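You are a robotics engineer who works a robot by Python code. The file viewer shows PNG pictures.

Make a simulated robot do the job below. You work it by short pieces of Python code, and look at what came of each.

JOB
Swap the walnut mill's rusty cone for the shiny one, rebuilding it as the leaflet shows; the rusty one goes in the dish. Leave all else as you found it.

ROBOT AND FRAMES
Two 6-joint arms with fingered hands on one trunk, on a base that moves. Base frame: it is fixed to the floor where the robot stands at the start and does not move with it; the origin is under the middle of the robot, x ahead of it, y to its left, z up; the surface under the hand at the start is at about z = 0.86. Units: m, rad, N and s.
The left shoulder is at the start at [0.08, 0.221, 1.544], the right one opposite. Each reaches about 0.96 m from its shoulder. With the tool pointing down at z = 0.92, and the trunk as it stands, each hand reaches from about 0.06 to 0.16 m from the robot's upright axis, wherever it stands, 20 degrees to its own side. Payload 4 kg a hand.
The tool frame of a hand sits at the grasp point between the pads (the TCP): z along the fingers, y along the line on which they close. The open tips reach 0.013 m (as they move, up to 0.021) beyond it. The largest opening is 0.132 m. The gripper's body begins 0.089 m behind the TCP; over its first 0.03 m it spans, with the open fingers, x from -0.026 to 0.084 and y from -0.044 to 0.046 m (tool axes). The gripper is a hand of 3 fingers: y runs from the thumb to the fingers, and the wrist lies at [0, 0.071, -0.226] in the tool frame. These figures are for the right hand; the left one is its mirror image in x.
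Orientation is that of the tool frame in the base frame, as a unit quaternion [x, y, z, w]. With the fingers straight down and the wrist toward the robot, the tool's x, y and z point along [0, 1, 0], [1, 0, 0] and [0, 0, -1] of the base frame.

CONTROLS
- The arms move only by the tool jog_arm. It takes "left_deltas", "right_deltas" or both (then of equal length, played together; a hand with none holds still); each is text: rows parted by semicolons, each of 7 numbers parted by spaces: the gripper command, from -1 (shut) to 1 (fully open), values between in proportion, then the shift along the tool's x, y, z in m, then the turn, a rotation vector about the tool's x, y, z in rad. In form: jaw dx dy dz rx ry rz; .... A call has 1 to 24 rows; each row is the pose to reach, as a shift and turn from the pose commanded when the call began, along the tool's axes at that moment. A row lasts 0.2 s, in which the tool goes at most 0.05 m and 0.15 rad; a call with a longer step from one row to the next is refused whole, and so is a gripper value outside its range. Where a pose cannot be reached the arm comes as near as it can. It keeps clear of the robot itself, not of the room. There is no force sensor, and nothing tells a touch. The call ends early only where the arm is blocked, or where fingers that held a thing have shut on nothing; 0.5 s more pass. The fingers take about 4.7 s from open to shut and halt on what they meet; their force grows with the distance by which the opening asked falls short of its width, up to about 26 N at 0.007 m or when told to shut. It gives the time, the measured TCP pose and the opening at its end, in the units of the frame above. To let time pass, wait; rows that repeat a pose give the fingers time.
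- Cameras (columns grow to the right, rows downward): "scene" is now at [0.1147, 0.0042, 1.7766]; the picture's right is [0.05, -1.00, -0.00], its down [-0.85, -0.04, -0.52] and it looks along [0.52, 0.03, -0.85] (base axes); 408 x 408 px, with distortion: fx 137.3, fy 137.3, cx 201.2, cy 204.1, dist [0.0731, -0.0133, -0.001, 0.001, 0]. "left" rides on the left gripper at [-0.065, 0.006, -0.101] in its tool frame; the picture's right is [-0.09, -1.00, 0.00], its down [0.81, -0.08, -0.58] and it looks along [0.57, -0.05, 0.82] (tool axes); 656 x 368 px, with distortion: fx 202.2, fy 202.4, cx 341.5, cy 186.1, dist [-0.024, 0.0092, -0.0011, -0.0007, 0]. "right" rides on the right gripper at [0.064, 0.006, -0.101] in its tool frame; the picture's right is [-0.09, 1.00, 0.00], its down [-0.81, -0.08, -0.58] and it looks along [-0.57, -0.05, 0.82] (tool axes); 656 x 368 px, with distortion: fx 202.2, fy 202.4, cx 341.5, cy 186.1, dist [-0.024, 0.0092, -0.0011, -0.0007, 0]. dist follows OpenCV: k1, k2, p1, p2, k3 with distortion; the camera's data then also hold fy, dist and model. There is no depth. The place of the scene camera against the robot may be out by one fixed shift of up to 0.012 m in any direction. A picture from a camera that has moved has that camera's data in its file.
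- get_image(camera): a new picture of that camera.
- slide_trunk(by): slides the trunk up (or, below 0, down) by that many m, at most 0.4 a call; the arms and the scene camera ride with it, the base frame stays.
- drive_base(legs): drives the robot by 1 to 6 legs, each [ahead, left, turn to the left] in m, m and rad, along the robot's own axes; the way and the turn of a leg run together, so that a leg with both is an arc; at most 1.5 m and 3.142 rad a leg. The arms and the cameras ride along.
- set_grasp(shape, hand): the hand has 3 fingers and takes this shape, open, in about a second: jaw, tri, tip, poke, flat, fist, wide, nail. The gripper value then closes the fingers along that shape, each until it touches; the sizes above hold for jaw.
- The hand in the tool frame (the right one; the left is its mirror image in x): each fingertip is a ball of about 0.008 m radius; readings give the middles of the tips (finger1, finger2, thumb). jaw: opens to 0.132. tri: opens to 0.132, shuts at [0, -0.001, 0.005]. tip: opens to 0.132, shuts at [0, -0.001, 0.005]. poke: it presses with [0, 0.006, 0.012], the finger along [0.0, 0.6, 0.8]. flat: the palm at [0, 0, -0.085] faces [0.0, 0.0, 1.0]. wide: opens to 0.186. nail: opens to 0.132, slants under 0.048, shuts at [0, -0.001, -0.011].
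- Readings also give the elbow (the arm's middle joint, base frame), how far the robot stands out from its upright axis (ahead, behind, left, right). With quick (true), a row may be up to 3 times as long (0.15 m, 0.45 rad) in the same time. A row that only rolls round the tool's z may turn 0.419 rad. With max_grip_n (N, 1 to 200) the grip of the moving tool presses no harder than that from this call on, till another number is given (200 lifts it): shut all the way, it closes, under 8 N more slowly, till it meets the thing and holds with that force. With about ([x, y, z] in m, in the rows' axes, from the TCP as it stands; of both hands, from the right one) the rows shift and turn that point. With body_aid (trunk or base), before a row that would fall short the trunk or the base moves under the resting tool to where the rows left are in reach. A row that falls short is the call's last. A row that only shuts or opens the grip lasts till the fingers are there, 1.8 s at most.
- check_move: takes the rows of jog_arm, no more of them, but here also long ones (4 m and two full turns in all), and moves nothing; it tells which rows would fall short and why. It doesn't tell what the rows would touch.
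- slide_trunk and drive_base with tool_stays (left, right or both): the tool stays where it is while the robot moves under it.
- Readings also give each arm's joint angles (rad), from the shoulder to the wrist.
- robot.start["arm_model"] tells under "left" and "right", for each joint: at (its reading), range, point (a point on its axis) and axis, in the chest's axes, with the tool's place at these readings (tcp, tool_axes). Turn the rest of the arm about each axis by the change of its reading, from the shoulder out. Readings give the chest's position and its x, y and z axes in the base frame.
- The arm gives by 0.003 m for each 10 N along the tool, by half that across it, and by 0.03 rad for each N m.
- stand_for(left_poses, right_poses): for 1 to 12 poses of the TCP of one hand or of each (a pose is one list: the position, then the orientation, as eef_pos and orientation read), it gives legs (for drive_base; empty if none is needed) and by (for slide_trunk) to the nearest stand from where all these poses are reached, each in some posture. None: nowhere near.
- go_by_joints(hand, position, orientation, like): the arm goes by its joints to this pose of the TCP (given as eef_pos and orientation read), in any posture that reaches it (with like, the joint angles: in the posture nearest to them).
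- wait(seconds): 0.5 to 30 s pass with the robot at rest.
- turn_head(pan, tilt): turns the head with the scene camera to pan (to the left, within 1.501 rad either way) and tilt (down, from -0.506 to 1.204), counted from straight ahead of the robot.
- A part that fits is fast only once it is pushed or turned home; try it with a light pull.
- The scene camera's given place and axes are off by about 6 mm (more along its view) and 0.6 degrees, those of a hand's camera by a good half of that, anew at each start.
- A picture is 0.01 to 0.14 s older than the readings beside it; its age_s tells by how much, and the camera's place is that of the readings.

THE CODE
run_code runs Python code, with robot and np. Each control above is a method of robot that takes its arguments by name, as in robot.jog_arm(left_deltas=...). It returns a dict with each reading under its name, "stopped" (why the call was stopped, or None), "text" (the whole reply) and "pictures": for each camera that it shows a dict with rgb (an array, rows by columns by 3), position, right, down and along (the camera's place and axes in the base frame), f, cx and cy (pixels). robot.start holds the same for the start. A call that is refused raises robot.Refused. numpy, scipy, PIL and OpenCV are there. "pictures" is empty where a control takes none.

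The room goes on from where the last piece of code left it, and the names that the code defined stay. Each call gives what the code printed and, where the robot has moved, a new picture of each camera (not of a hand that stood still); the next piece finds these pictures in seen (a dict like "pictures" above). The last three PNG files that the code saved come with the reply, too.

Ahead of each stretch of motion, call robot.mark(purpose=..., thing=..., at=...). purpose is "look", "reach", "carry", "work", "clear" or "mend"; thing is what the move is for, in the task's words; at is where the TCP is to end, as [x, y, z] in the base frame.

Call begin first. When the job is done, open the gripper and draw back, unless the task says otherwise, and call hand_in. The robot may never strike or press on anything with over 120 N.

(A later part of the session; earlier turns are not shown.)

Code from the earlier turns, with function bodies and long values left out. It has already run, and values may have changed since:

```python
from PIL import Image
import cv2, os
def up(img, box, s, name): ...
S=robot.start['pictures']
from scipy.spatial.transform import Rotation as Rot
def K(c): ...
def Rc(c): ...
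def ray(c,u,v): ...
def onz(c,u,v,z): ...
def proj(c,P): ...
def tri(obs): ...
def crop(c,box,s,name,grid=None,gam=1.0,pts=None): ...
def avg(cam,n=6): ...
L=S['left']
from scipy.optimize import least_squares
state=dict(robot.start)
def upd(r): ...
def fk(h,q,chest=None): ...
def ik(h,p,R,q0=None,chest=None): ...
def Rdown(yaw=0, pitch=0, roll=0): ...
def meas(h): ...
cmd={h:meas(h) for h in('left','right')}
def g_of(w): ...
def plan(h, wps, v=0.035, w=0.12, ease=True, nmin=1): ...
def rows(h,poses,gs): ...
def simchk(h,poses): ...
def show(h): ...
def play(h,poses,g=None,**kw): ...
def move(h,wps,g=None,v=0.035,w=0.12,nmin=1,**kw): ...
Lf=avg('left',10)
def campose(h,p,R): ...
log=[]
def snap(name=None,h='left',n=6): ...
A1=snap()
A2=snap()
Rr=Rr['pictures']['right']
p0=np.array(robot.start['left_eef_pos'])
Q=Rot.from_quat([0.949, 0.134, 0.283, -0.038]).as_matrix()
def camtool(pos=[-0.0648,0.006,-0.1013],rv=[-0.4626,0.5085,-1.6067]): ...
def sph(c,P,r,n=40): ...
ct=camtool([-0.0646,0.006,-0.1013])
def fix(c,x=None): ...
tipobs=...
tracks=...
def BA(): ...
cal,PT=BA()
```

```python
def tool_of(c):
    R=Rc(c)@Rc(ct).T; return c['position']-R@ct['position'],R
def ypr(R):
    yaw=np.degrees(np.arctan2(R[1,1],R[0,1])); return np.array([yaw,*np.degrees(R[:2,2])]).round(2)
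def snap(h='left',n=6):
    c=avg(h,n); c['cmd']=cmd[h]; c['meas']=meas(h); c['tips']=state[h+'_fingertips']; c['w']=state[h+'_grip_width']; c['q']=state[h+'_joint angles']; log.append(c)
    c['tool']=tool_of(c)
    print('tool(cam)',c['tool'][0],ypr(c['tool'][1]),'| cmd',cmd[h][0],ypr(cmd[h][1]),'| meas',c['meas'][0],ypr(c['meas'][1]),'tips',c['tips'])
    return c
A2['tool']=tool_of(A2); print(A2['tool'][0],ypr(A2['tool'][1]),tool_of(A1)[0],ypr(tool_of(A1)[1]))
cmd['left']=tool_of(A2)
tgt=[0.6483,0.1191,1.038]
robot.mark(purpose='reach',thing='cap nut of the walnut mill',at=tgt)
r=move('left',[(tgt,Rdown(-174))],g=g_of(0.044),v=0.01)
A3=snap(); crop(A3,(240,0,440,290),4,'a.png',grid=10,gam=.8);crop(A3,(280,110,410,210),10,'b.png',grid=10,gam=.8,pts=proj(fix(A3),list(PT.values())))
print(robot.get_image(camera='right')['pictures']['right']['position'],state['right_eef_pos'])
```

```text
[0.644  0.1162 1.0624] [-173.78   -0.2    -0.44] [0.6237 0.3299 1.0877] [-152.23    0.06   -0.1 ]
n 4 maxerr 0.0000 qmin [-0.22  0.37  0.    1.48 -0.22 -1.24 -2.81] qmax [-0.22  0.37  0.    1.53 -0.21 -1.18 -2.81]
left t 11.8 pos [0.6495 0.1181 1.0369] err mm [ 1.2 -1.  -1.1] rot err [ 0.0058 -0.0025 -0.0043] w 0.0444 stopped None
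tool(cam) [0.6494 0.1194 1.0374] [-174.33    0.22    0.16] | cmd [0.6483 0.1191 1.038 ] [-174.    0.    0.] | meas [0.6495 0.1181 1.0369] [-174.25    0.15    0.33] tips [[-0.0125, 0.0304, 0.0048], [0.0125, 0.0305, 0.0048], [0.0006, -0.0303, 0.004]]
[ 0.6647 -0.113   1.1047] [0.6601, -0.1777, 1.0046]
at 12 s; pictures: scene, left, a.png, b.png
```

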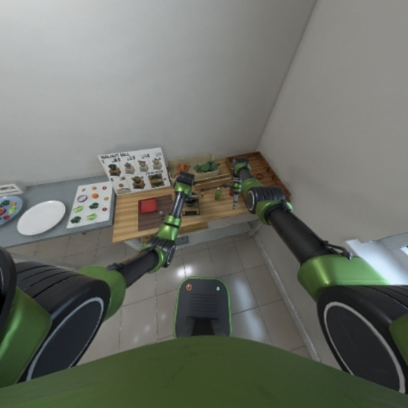

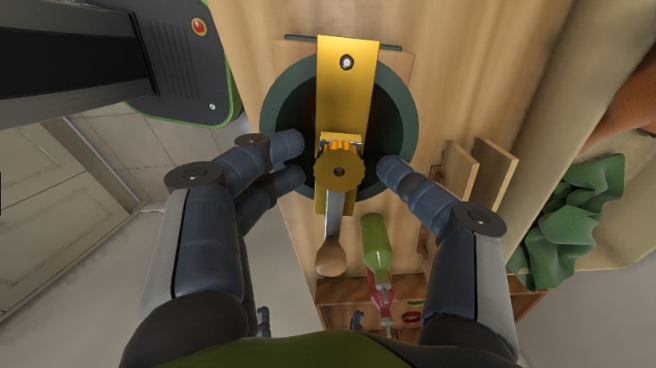

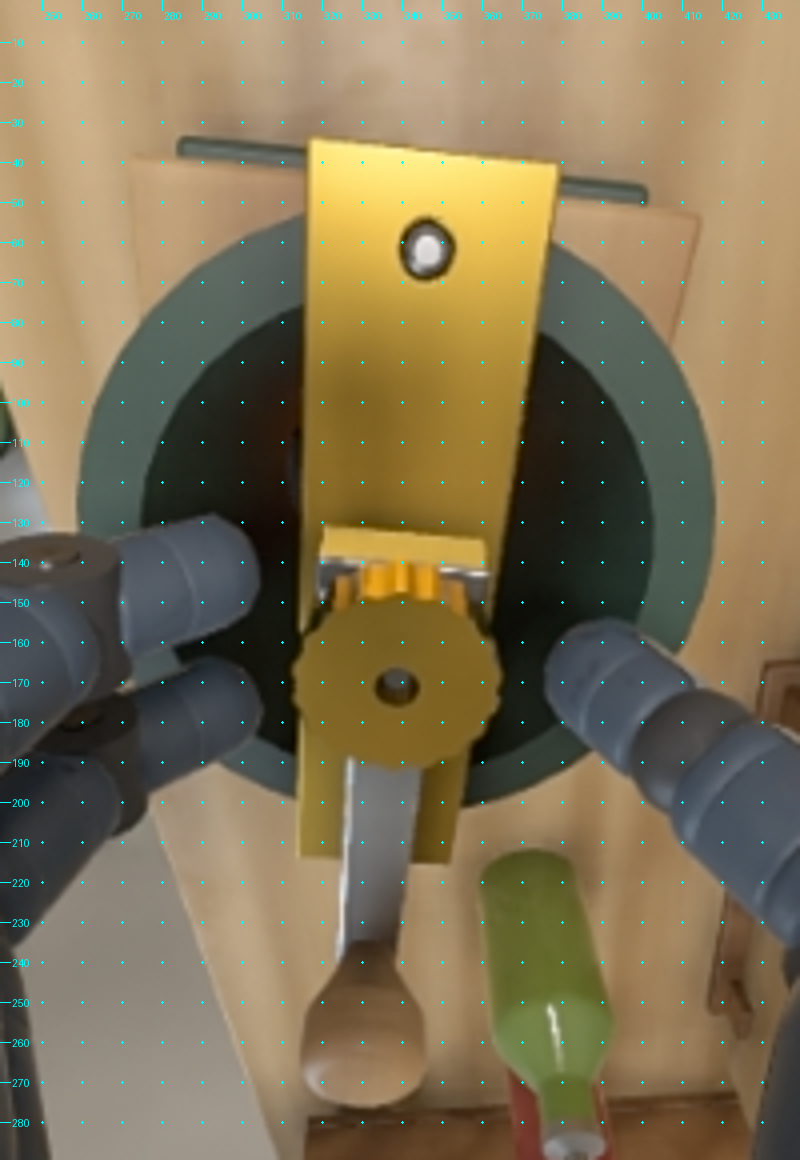

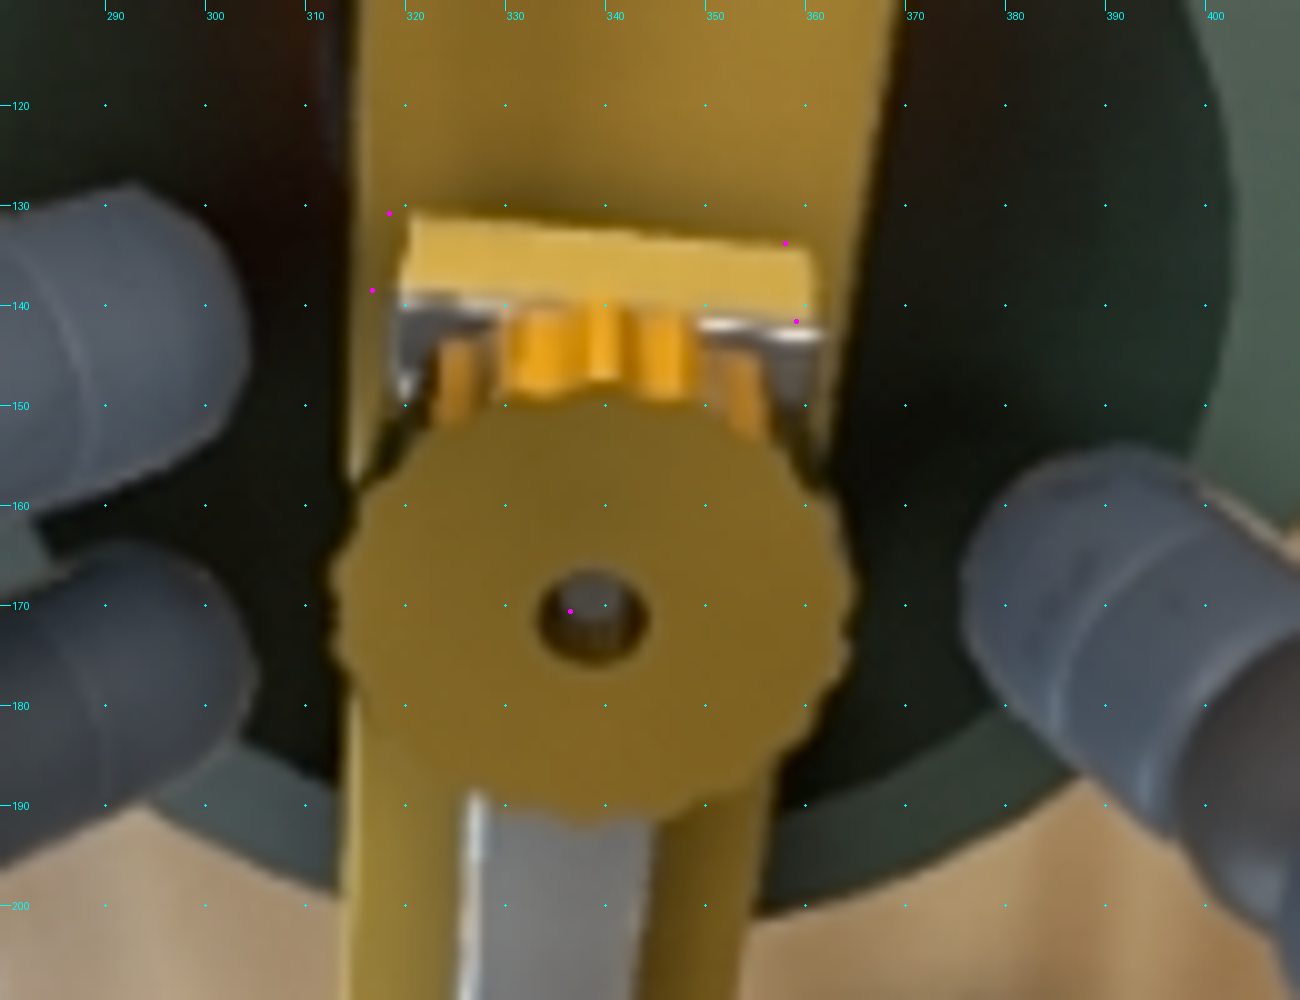

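```python
def grip(g,h='left',n=1,**kw): return play(h,[cmd[h]]*n,g,**kw)
r=grip(-1,max_grip_n=18)
A4=snap()
tgt=cmd['left'][0]+[0,0,.006]
robot.mark(purpose='work',thing='cap nut of the walnut mill',at=list(tgt))
r=move('left',[(tgt,None)],v=0.003)
A5=snap()
def side(cs,box,s,name,**kw):
    ims=[]
    for c in cs: crop(c,box,s,'/tmp/_t.jpg',**kw); ims.append(np.array(Image.open('/tmp/_t.jpg')))
    Image.fromarray(np.hstack(ims)).save(name)
side([A4,A5],(250,15,430,285),4.3,'a.png',grid=10,gam=.8)
```

```text
left t 13.9 pos [0.6499 0.1179 1.0366] err mm [ 1.6 -1.2 -1.4] rot err [ 0.0043 -0.0012 -0.0043] w 0.0221 stopped None
tool(cam) [0.6499 0.1192 1.0361] [-174.36    0.13    0.26] | cmd [0.6483 0.1191 1.038 ] [-174.    0.    0.] | meas [0.6499 0.1179 1.0366] [-174.25    0.07    0.25] tips [[-0.0119, 0.0181, 0.0037], [0.0125, 0.0179, 0.0048], [-0.0002, -0.0183, 0.0037]]
n 3 maxerr 0.0000 qmin [-0.21  0.37  0.    1.49 -0.22 -1.2  -2.81] qmax [-0.21  0.37  0.    1.5  -0.22 -1.19 -2.81]
left t 14.8 pos [0.6493 0.1177 1.0361] err mm [ 1.  -1.4 -7.9] rot err [ 0.003  -0.0027 -0.0057] w 0.0229 stopped None
tool(cam) [0.6494 0.1176 1.0366] [-174.37   -0.06    0.19] | cmd [0.6483 0.1191 1.044 ] [-174.    0.    0.] | meas [0.6493 0.1177 1.0361] [-174.32    0.15    0.17] tips [[-0.0119, 0.0181, 0.0037], [0.0125, 0.0179, 0.0048], [0.0001, -0.0196, 0.0034]]
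at 15 s; pictures: scene, left, a.png
```

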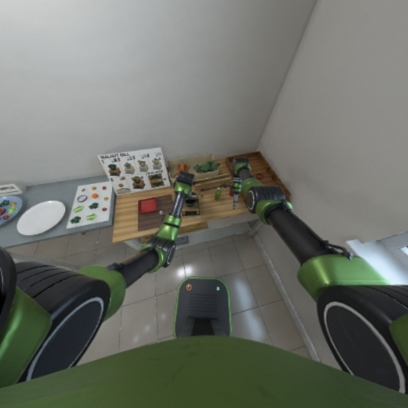

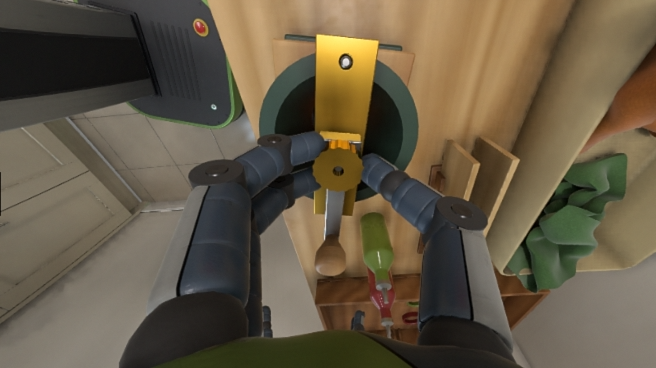

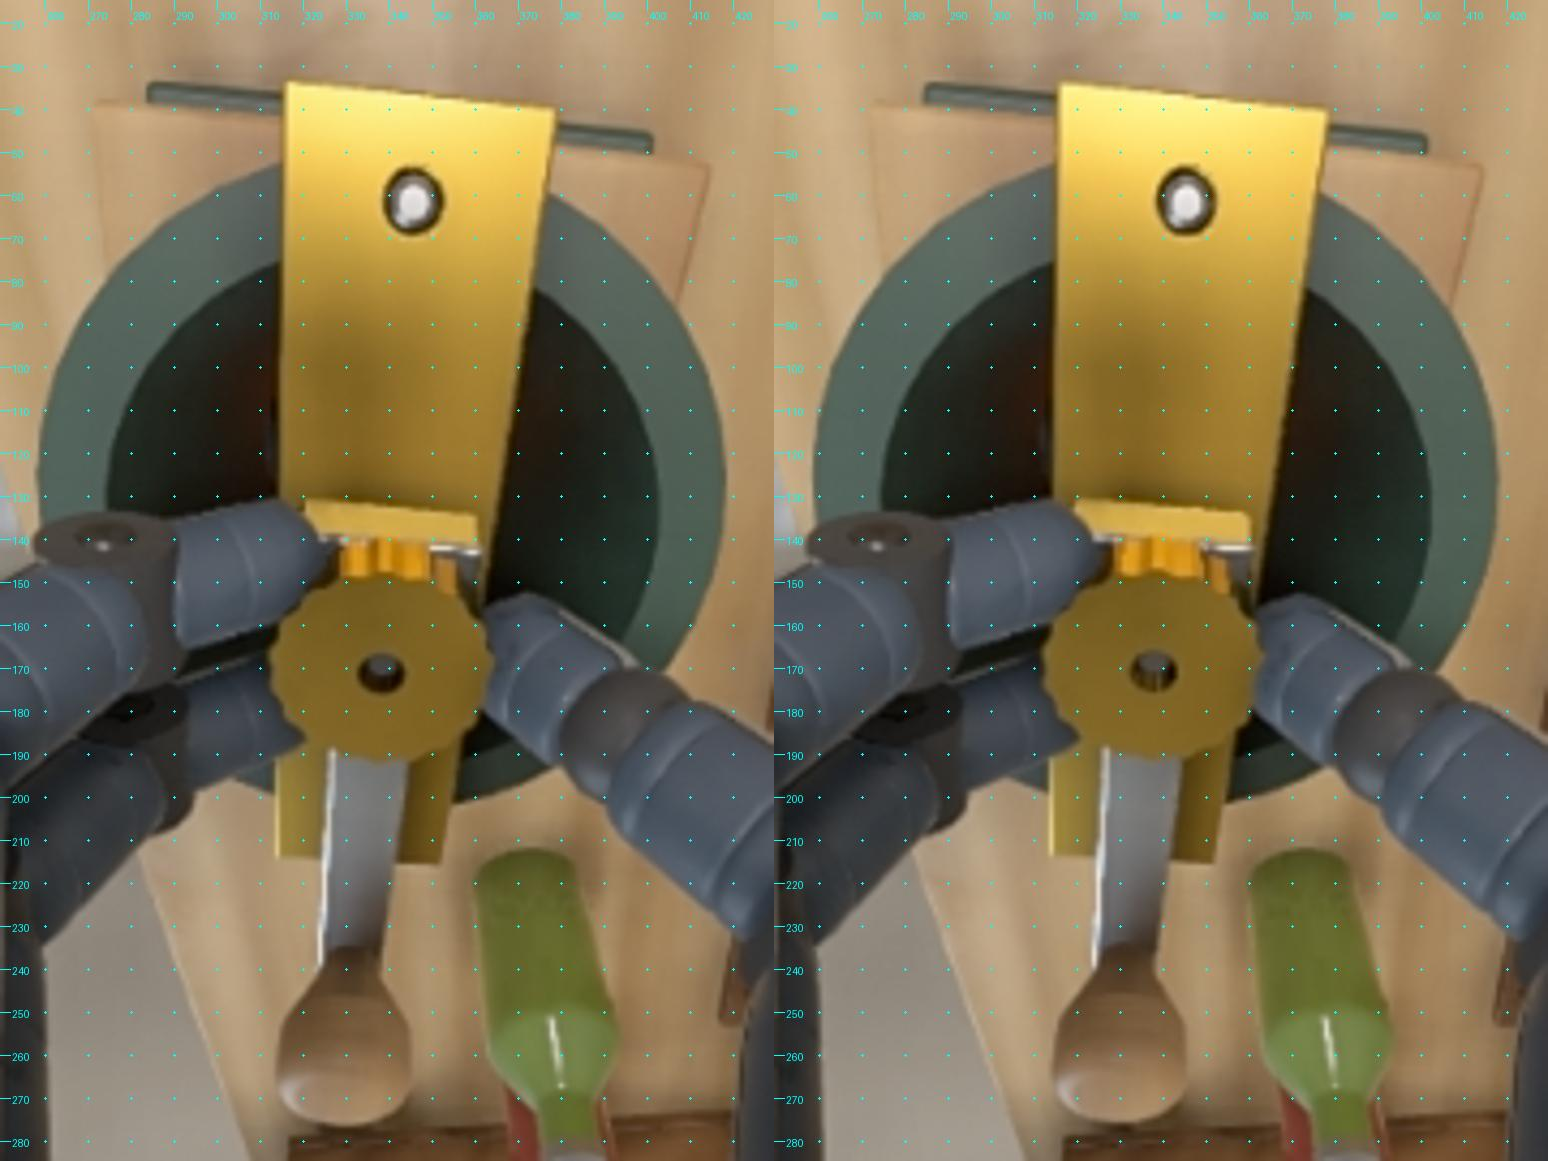

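```python
def intool(u,v,z): return onz(fix(ct),u,v,z)
nut_t=intool(338,171,-0.003); print(nut_t)
def turn_poses(dyaw,pt,dz=0,step=0.2,h='left',zfirst=False):
    p,R=cmd[h]; c=p+R@pt; n=int(np.ceil(abs(np.radians(dyaw))/step)); out=[]
    for i in range(1,n+1):
        Q=Rot.from_euler('z',dyaw*i/n,degrees=True).as_matrix()@R
        out.append((c-Q@pt+[0,0,dz if zfirst else dz*i/n],Q))
    return out
poses=turn_poses(45,nut_t,-0.0045,step=0.13,zfirst=True)
if simchk('left',poses):
    robot.mark(purpose='work',thing='cap nut of the walnut mill',at=list(poses[-1][0]))
    r=play('left',poses)
    A6=snap(); side([A5,A6],(250,15,430,285),4.3,'a.png',grid=10,gam=.8); print(state['text'])
```

```text
[ 0.0003  0.0013 -0.003 ]
n 7 maxerr 0.0000 qmin [-0.29  0.37  0.    1.33 -0.64 -1.5  -2.69] qmax [-0.23  0.47  0.    1.47 -0.3  -1.21 -2.02]
left t 16.7 pos [0.6488 0.1182 1.0361] err mm [ 1.2 -1.7 -3.4] rot err [ 0.0069 -0.0046 -0.0027] w 0.0234 stopped None
tool(cam) [0.6482 0.1202 1.0356] [-129.34    0.17    0.25] | cmd [0.6476 0.1199 1.0395] [-129.   -0.    0.] | meas [0.6488 0.1182 1.0361] [-129.15    0.26    0.39] tips [[-0.0119, 0.0181, 0.0037], [0.0125, 0.0179, 0.0048], [0.0001, -0.0196, 0.0034]]
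t: 16.7
left_eef_pos: [0.6488, 0.1182, 1.0361]
left_orientation: [0.942, -0.335, 0.001, -0.004]
left_grip_width: 0.0234
left_shape: jaw
left_fingertips: [[-0.0119, 0.0181, 0.0037], [0.0125, 0.0179, 0.0048], [0.0001, -0.0196, 0.0034]]
left_joint angles: [-0.295, 0.457, 0.0, 1.34, -0.646, -1.499, -2.012]
left_elbow: [0.2728, 0.1629, 1.226]
right_eef_pos: [0.6595, -0.1751, 1.004]
right_orientation: [0.707, 0.707, -0.001, -0.001]
right_grip_width: 0.1317
right_shape: jaw
right_fingertips: [[0.0122, 0.0733, 0.0048], [-0.0117, 0.0739, 0.0046], [-0.0003, -0.0756, 0.0043]]
right_joint angles: [-0.068, 0.946, 0.0, 0.372, 0.049, -2.012, 0.073]
right_elbow: [0.4049, -0.198, 1.3549]
left joints allow a turn about the tool's z of: [0.873, -1.047]
trunk travel left (down, up): [-0.796, 0.044]
robot x, y, heading: [0.0002, -0.0016, 0.005]
stands out: [0.788, 0.29, 0.31, 0.297]
chest position: [0.0062, -0.0013, 1.5435]
chest axes: [[1.0, 0.0001, -0.0042], [-0.0001, 1.0, 0.0], [0.0042, 0.0, 1.0]]
head pan, tilt: [0.051, 1.018]
at 17 s; pictures: scene, left, a.png
```

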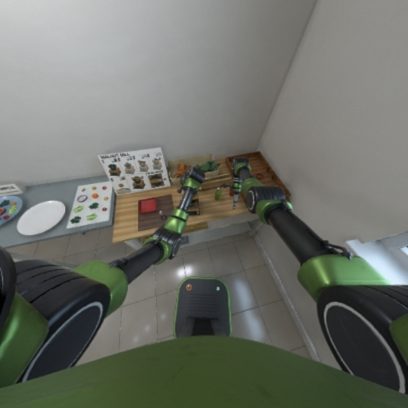

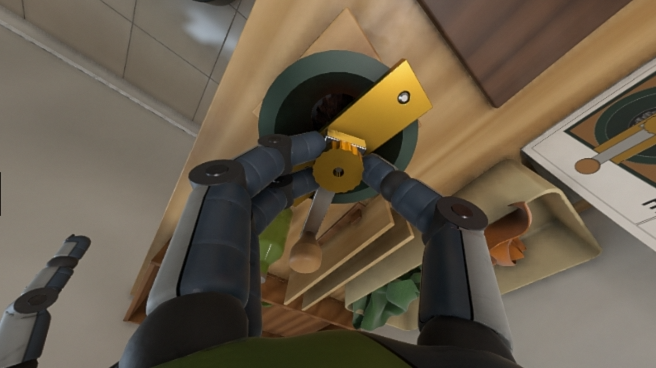

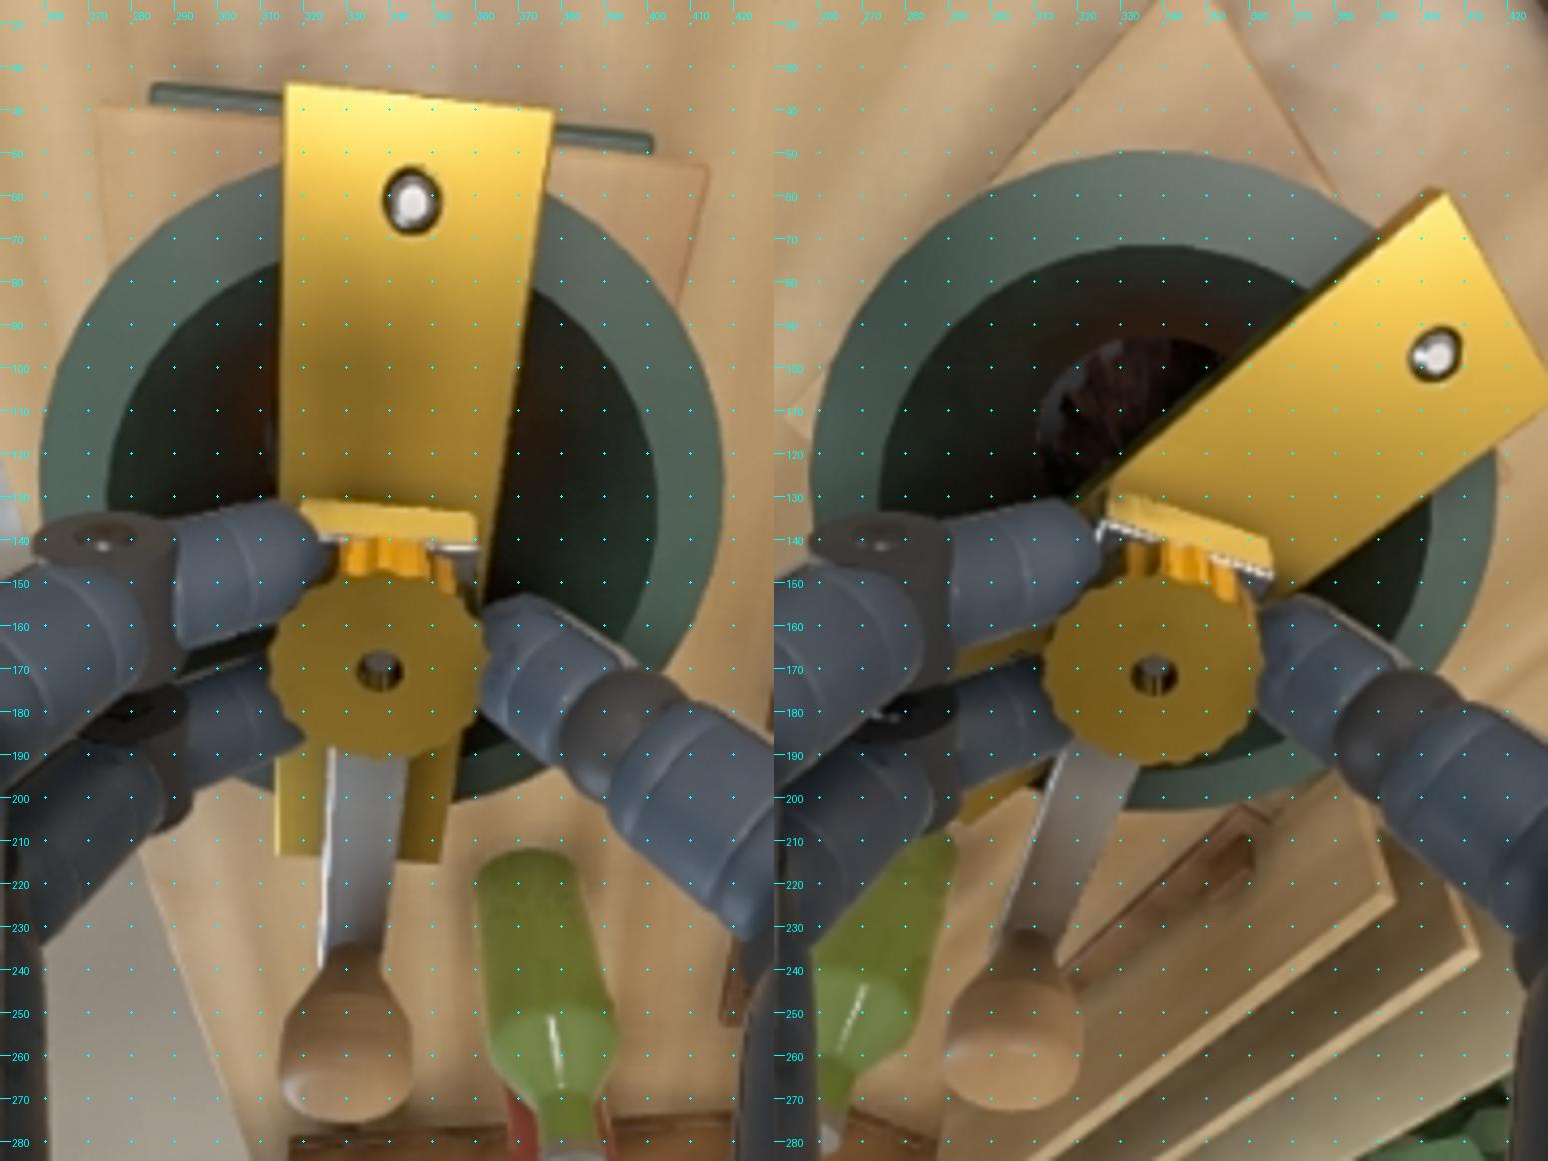

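```python
ch=(np.array([0.0059,-0.0002,1.5433]),Rot.from_euler('y',0.0038).as_matrix())
qs=[robot.start['left_joint angles'],[0.297, 0.562, 0.0, 1.297, -0.709, -1.337, -1.388],[0.155, 0.332, 0.0, 1.688, -0.215, -1.349, -2.836],[-0.223, 0.365, 0.0, 1.56, -0.216, -1.26, -2.813]]+[c['q'] for c in(A3,A4,A5,A6)]
for q,c in zip(qs,(L,Lf,A1,A2,A3,A4,A5,A6)):
    p,R,_=fk('left',q,ch); print(q,p,ypr(R),'cam',tool_of(c)[0],'cmd',c.get('cmd',[None])[0])
def flow(a,b,pts,w=9):
    g=lambda c:cv2.cvtColor(c['rgb'],cv2.COLOR_RGB2GRAY)
    p=np.array(pts,np.float32).reshape(-1,1,2)
    q,st,_=cv2.calcOpticalFlowPyrLK(g(a),g(b),p,None,winSize=(2*w+1,2*w+1),maxLevel=2,criteria=(3,50,1e-3)); return (q-p)[:,0]
pts=[(316,34),(379,40),(345,61),(414,53),(284,34),(338,171),(360,140),(330,275),(385,300),(410,315),(515,160),(200,28),(213,107),(625,190),(352,215)]
print(np.c_[pts,flow(A3,A4,pts),flow(A4,A5,pts)].round(2))
side([A3,A4,A5,A6],(305,125,370,200),6.3,'a.png',gam=.7)
side([A3,A4,A5,A6],(328,160,348,180),20,'b.png',gam=.6)
```

```text
[0.0, 0.639, 0.0, 0.991, 0.0, -1.826, -0.002] [0.7244 0.2204 1.0158] [-0.1  27.58 -0.06] cam [0.728  0.2215 1.0125] cmd None
[0.297, 0.562, 0.0, 1.297, -0.709, -1.337, -1.388] [0.7256 0.4891 1.1188] [-73.85  30.4    8.59] cam [0.7302 0.4911 1.1163] cmd None
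[0.155, 0.332, 0.0, 1.688, -0.215, -1.349, -2.836] [0.6205 0.328  1.0905] [-152.17    0.32    0.02] cam [0.6237 0.3299 1.0877] cmd [0.625 0.33  1.085]
[-0.223, 0.365, 0.0, 1.56, -0.216, -1.26, -2.813] [0.6411 0.1153 1.0642] [-173.8     0.05   -0.37] cam [0.644  0.1162 1.0624] cmd [0.646 0.116 1.058]
[-0.22, 0.358, 0.0, 1.494, -0.225, -1.182, -2.81] [0.6457 0.118  1.039 ] [-174.26    0.41    0.25] cam [0.6494 0.1194 1.0374] cmd [0.6483 0.1191 1.038 ]
[-0.22, 0.358, 0.0, 1.494, -0.223, -1.182, -2.81] [0.6456 0.1176 1.039 ] [-174.29    0.38    0.14] cam [0.6499 0.1192 1.0361] cmd [0.6483 0.1191 1.038 ]
[-0.22, 0.358, 0.0, 1.497, -0.223, -1.189, -2.812] [0.6445 0.118  1.0397] [-174.3     0.15    0.24] cam [0.6494 0.1176 1.0366] cmd [0.6483 0.1191 1.044 ]
[-0.295, 0.457, 0.0, 1.34, -0.646, -1.499, -2.012] [0.6444 0.1191 1.0386] [-129.23    0.45    0.34] cam [0.6482 0.1202 1.0356] cmd [0.6476 0.1199 1.0395]
[[316.    34.    -0.96  -0.56  -0.14   0.2 ]
 [379.    40.    -0.49  -0.63  -0.34   0.21]
 [345.    61.    -0.62  -0.62  -0.29   0.08]
 [414.    53.    -0.24  -0.41  -0.25   0.38]
 [284.    34.    -0.19  -0.27   0.8    0.26]
 [338.   171.    -0.47  -0.16  -0.34  -0.63]
 [360.   140.    -0.27  -0.15  -0.28  -0.47]
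 [330.   275.    -0.65   0.07   0.61  -0.55]
 [385.   300.     0.42  -0.    -0.06  -0.05]
 [410.   315.     0.56   0.08   0.12   0.28]
 [515.   160.     0.59  -0.41   0.09   0.19]
 [200.    28.     0.28   0.38   1.36   0.38]
 [213.   107.     0.51   0.24   0.86   0.19]
 [625.   190.     1.48  -0.47   0.6    0.39]
 [352.   215.    -0.1   -0.03  -0.11  -0.39]]
at 17 s; pictures: a.png, b.png
```

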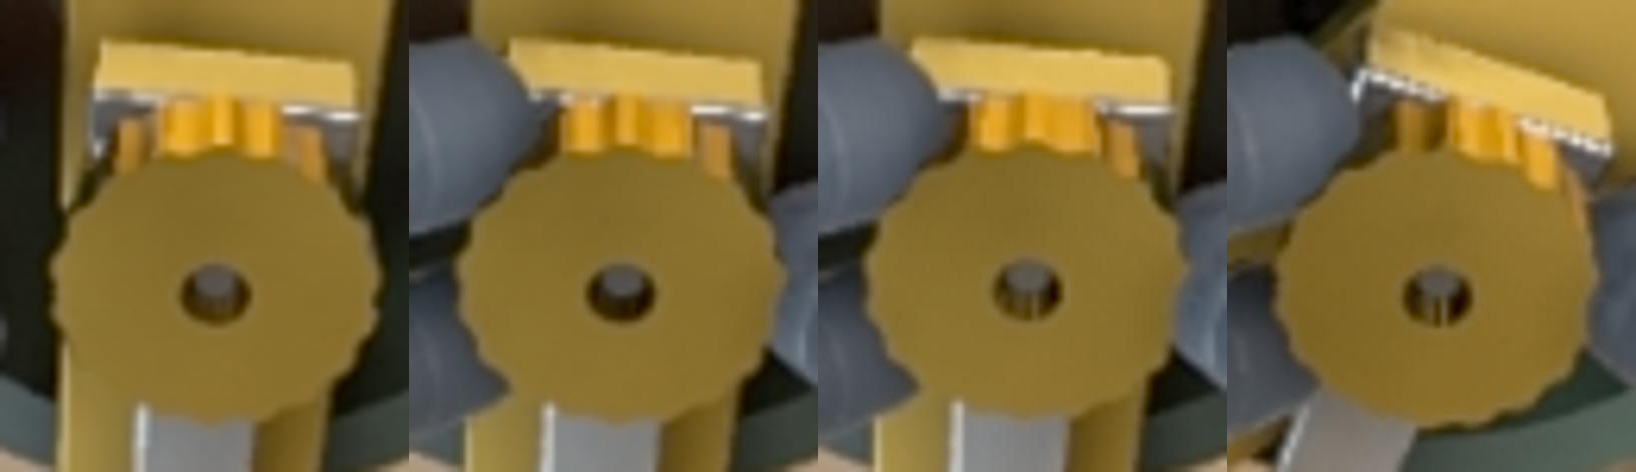

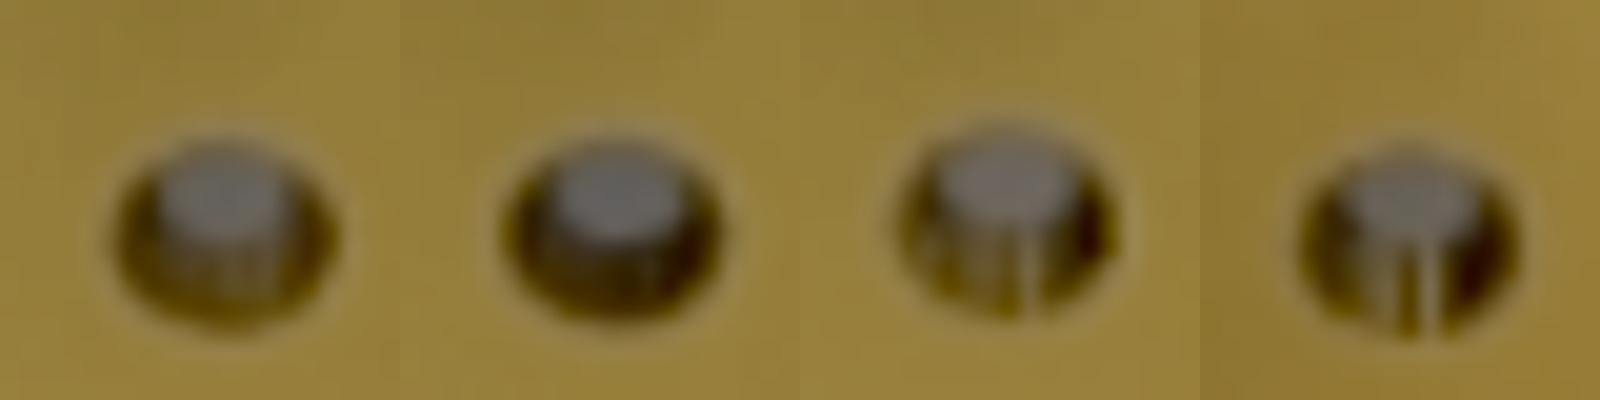

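```python
tgt=cmd['left'][0]+[0,0,.007]
robot.mark(purpose='work',thing='cap nut of the walnut mill',at=list(tgt))
r=move('left',[(tgt,None)],v=0.003)
def fkz(c): 
    p,R,_=fk('left',c['q'],ch); print('fk',p+[.0037,.0008,-.0027],ypr(R))
A7=snap(); fkz(A7)
side([A6,A7],(250,15,430,285),4.3,'a.png',grid=10,gam=.8)
side([A4,A6,A7],(328,160,348,180),20,'b.png',gam=.6)
```

```text
n 4 maxerr 0.0000 qmin [-0.29  0.47  0.    1.33 -0.64 -1.52 -2.03] qmax [-0.29  0.47  0.    1.34 -0.64 -1.5  -2.02]
left t 17.6 pos [0.6483 0.1195 1.0374] err mm [ 0.7 -0.4 -9.1] rot err [ 0.007   0.0018 -0.0001] w 0.0233 stopped None
tool(cam) [0.6489 0.1214 1.0374] [-129.1     0.05    0.31] | cmd [0.6476 0.1199 1.0465] [-129.   -0.    0.] | meas [0.6483 0.1195 1.0374] [-129.01   -0.1     0.4 ] tips [[-0.0119, 0.0181, 0.0037], [0.0125, 0.0179, 0.0048], [0.0001, -0.0196, 0.0034]]
fk [0.6465 0.1204 1.0383] [-129.04    0.27    0.37]
at 18 s; pictures: scene, a.png, b.png
```

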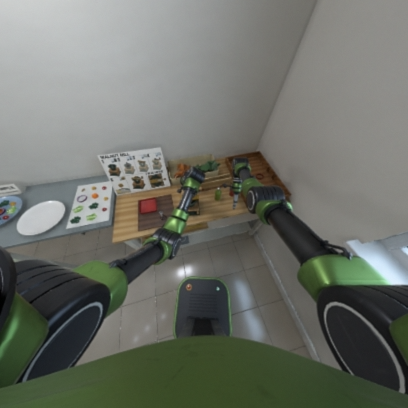

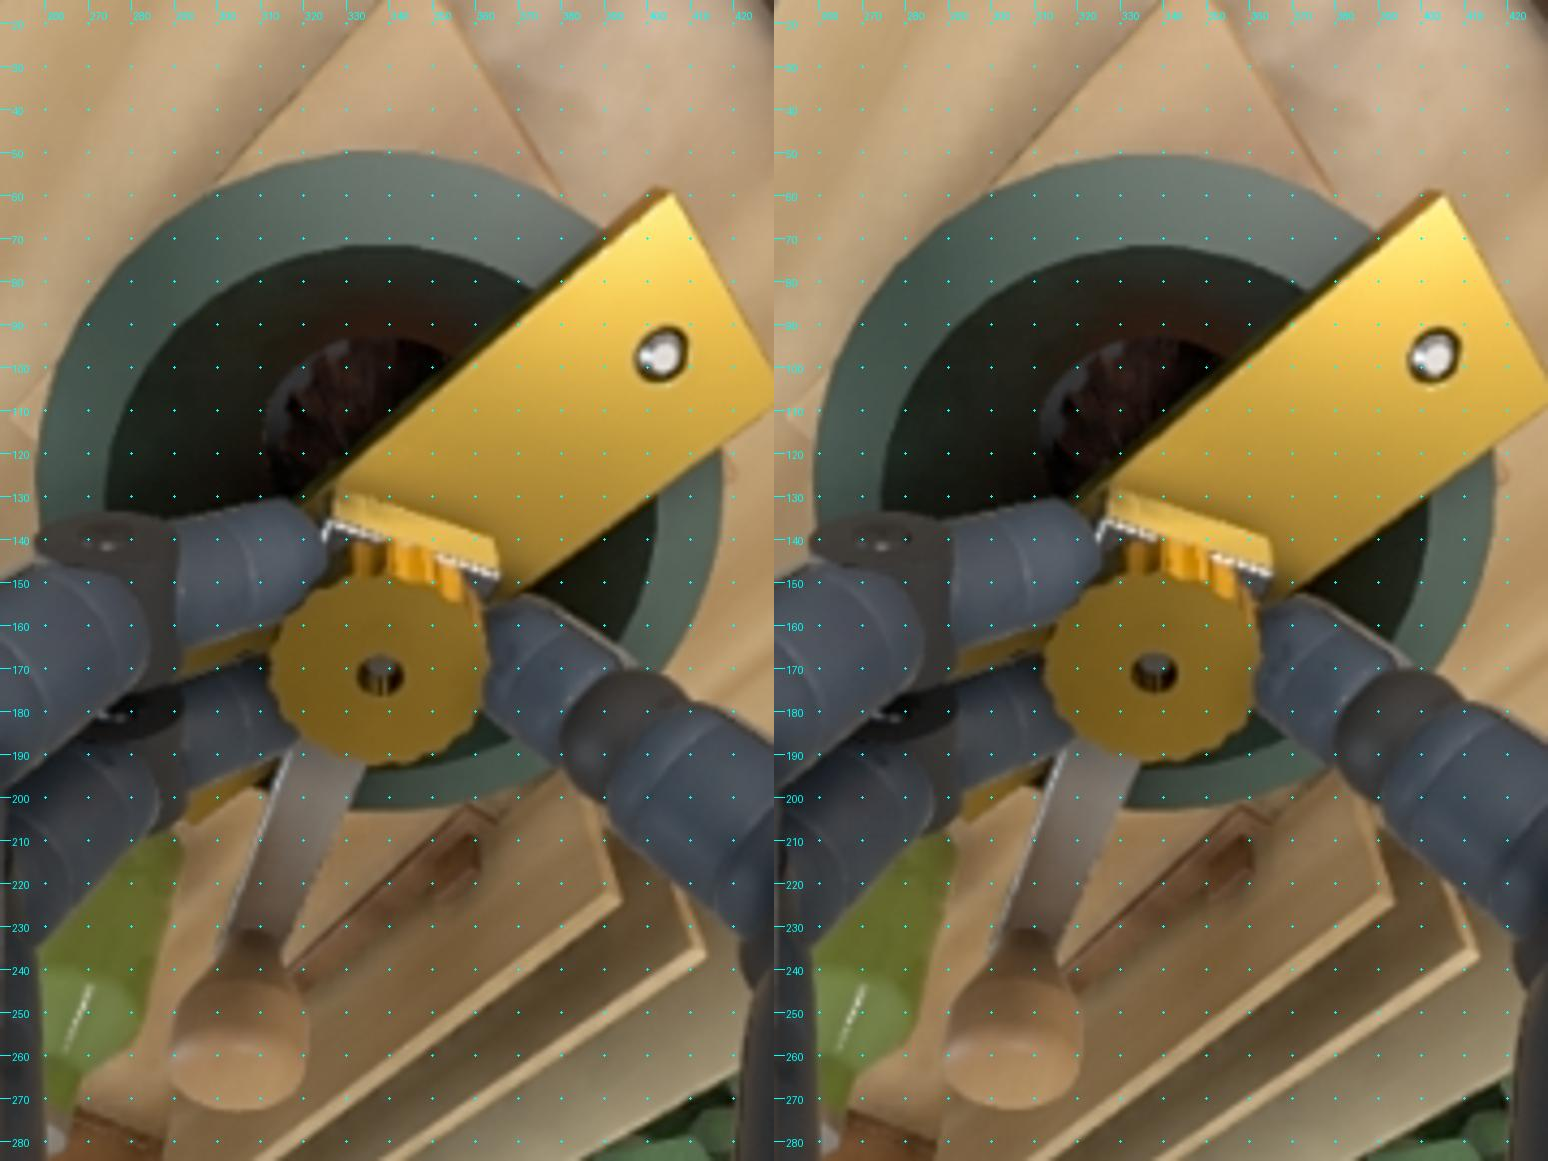

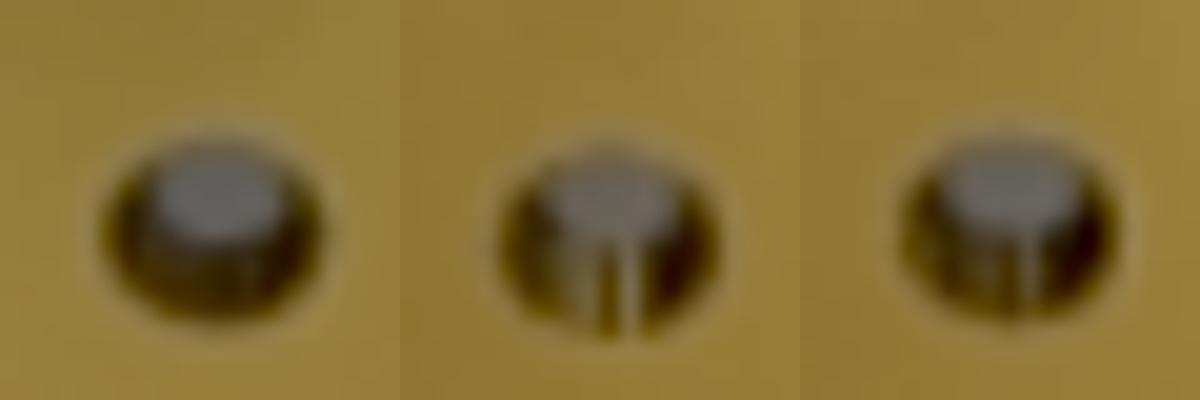

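```python
r=upd(robot.wait(seconds=0.6)); show('left')
A8=snap(); fkz(A8); print(A8['q'],A7['q'],state['chest position'],state['chest axes'])
side([A7,A8],(250,15,430,285),4.3,'a.png',grid=10,gam=.8)
side([A4,A7,A8],(328,160,348,180),20,'b.png',gam=.6)
```

```text
left t 18.2 pos [0.648  0.1194 1.0378] err mm [ 0.4 -0.5 -8.7] rot err [ 0.007   0.0018 -0.0001] w 0.0229 stopped None
tool(cam) [0.6486 0.1214 1.0378] [-129.05    0.08    0.33] | cmd [0.6476 0.1199 1.0465] [-129.   -0.    0.] | meas [0.648  0.1194 1.0378] [-129.01   -0.1     0.4 ] tips [[-0.0119, 0.0181, 0.0037], [0.0121, 0.0176, 0.0048], [0.0001, -0.0196, 0.0034]]
fk [0.6471 0.1195 1.0399] [-129.12    0.52    0.41]
[-0.297, 0.456, 0.0, 1.353, -0.648, -1.51, -2.016] [-0.295, 0.456, 0.0, 1.349, -0.646, -1.51, -2.016] [0.0094, -0.0011, 1.5438] [[1.0, -0.0001, -0.0057], [0.0001, 1.0, 0.0], [0.0057, 0.0, 1.0]]
at 18 s; pictures: scene, a.png, b.png
```

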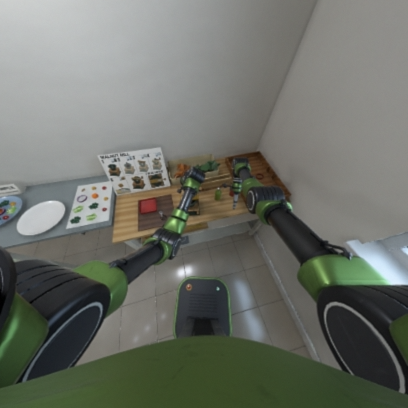

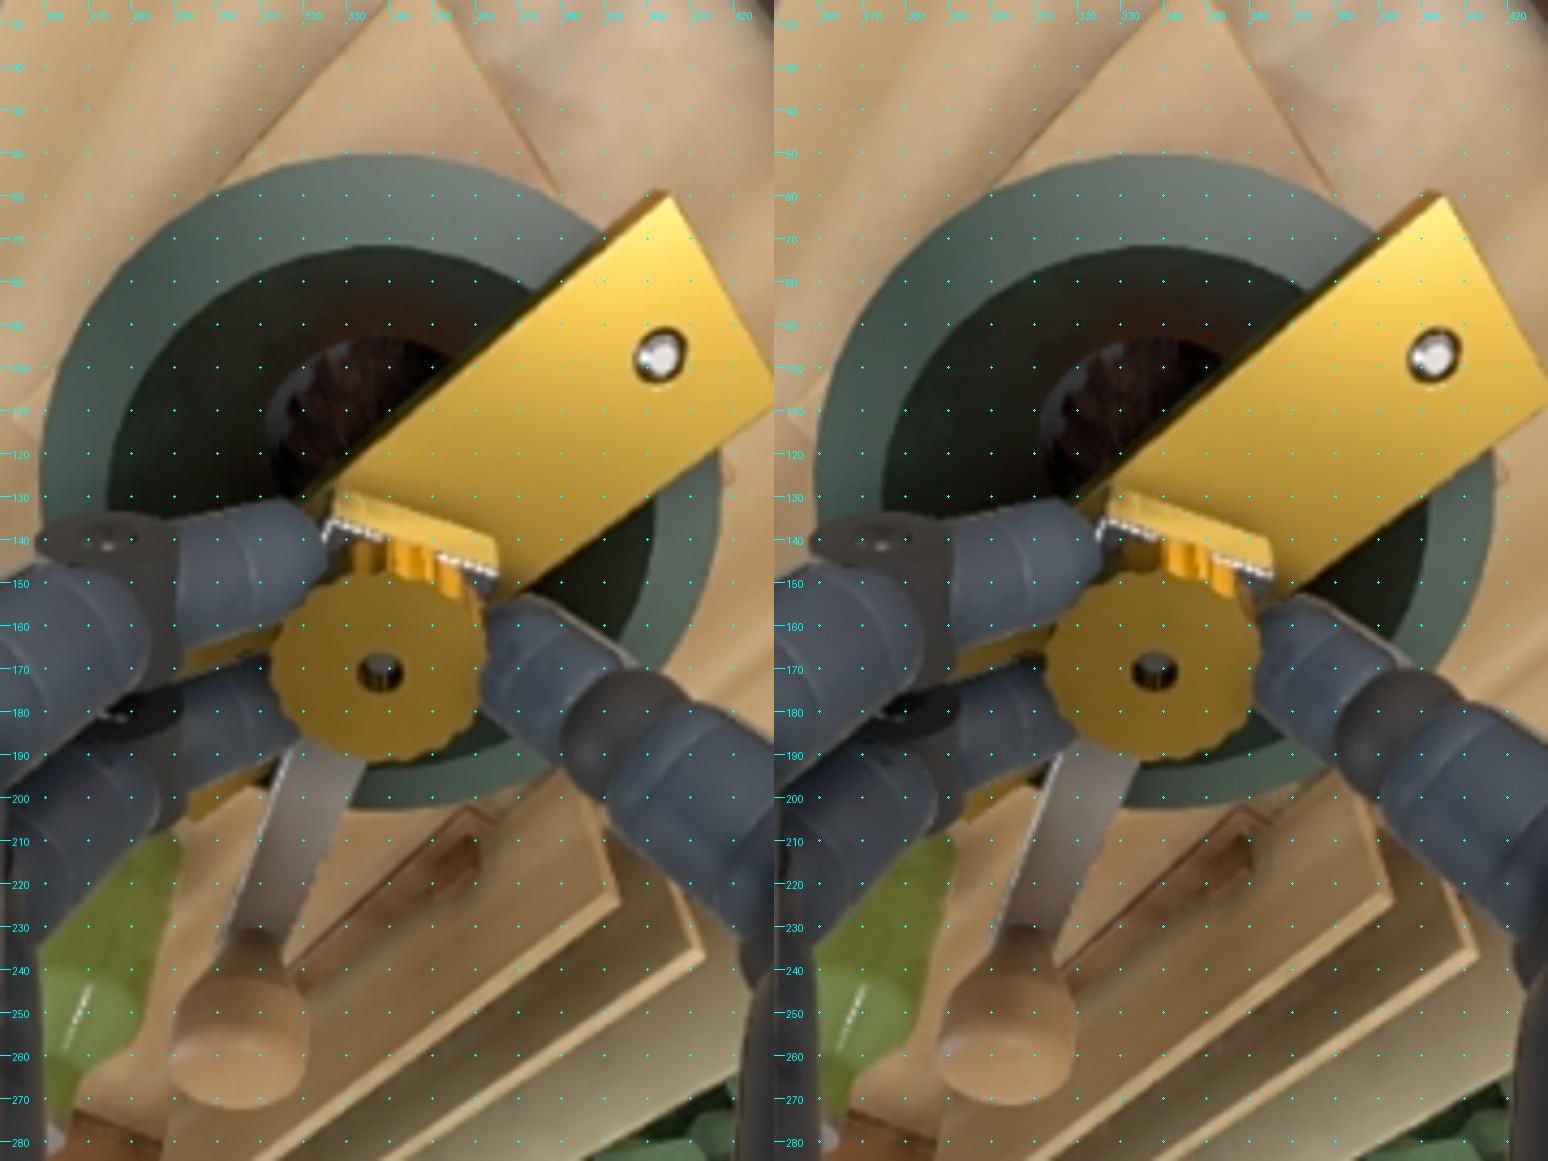

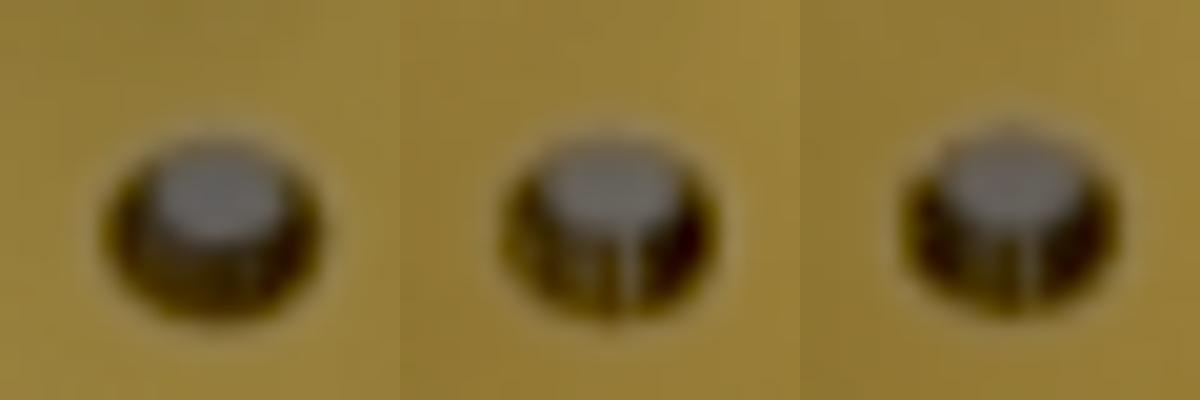

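```python
def ortho(c,cam,ctr,ex,ey,half,res):
    hx,hy=(half,half) if np.isscalar(half) else half
    xs=np.arange(-hx,hx,res)+res/2; ys=np.arange(-hy,hy,res)+res/2
    X,Y=np.meshgrid(xs,ys); P=np.array(ctr)+X[...,None]*np.array(ex)+Y[...,None]*np.array(ey)
    uv=proj(cam,P.reshape(-1,3)).reshape(*X.shape,2).astype(np.float32)
    return cv2.remap(c['rgb'],uv[...,0],uv[...,1],cv2.INTER_CUBIC)
ims=[]
for c in (A3,A4,A5,A6,A7,A8):
    ims.append(ortho(c,fix(ct),nut_t,[0,-1,0],[1,0,0],.02,.00008))
    t=np.radians(np.arange(0,360,1.)); vals=[]
    for rr in (.0142,.0146,.015):
        uv=proj(fix(ct),nut_t+rr*np.c_[np.cos(t),np.sin(t),0*t]).astype(np.float32)
        vals.append(cv2.remap(c['rgb'].astype(np.float32),uv[None,:,0],uv[None,:,1],cv2.INTER_CUBIC)[0,:,0])
    F=np.fft.rfft(np.minimum(np.mean(vals,0),125)); print(abs(F[12:24]).round(), np.degrees(np.angle(F[[14,16,18,20]])).round())
Image.fromarray((255*(np.vstack([np.hstack(ims[:3]),np.hstack(ims[3:])])/255.)**.7).astype(np.uint8)).save('a.png')
crop(Lf['rgb'][::-1,::-1].copy(),(185,250,240,315),18,'b.png')
```

```text
[ 447.  183.  509. 1011.  919.  401.  866.  134.  547.  407.  359.  343.] [ 130. -123.   38. -115.]
[  63.  317.  738.  769.  804.  566. 1291.  327.  410.  251.   44.  332.] [-102. -107.   49. -136.]
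[  82.   93.  795.  610.  881.  293. 1053.  318.  508.  131.  260.  184.] [ -90. -124.   51. -112.]
[ 412.   78.  563.  711.  990.  379. 1129.  193.   46.  498.  192.  257.] [ -97. -115.   -2. -117.]
[ 233.  122.  610.   97.  900.  559. 1292.  161.  306.  484.  189.   90.] [-107. -108.   -6.   84.]
[ 391.  231.  659.  251.  661.  497. 1471.  128.  508.  316.  238.  183.] [-91. -97.   1.  89.]
at 18 s; pictures: a.png, b.png
```

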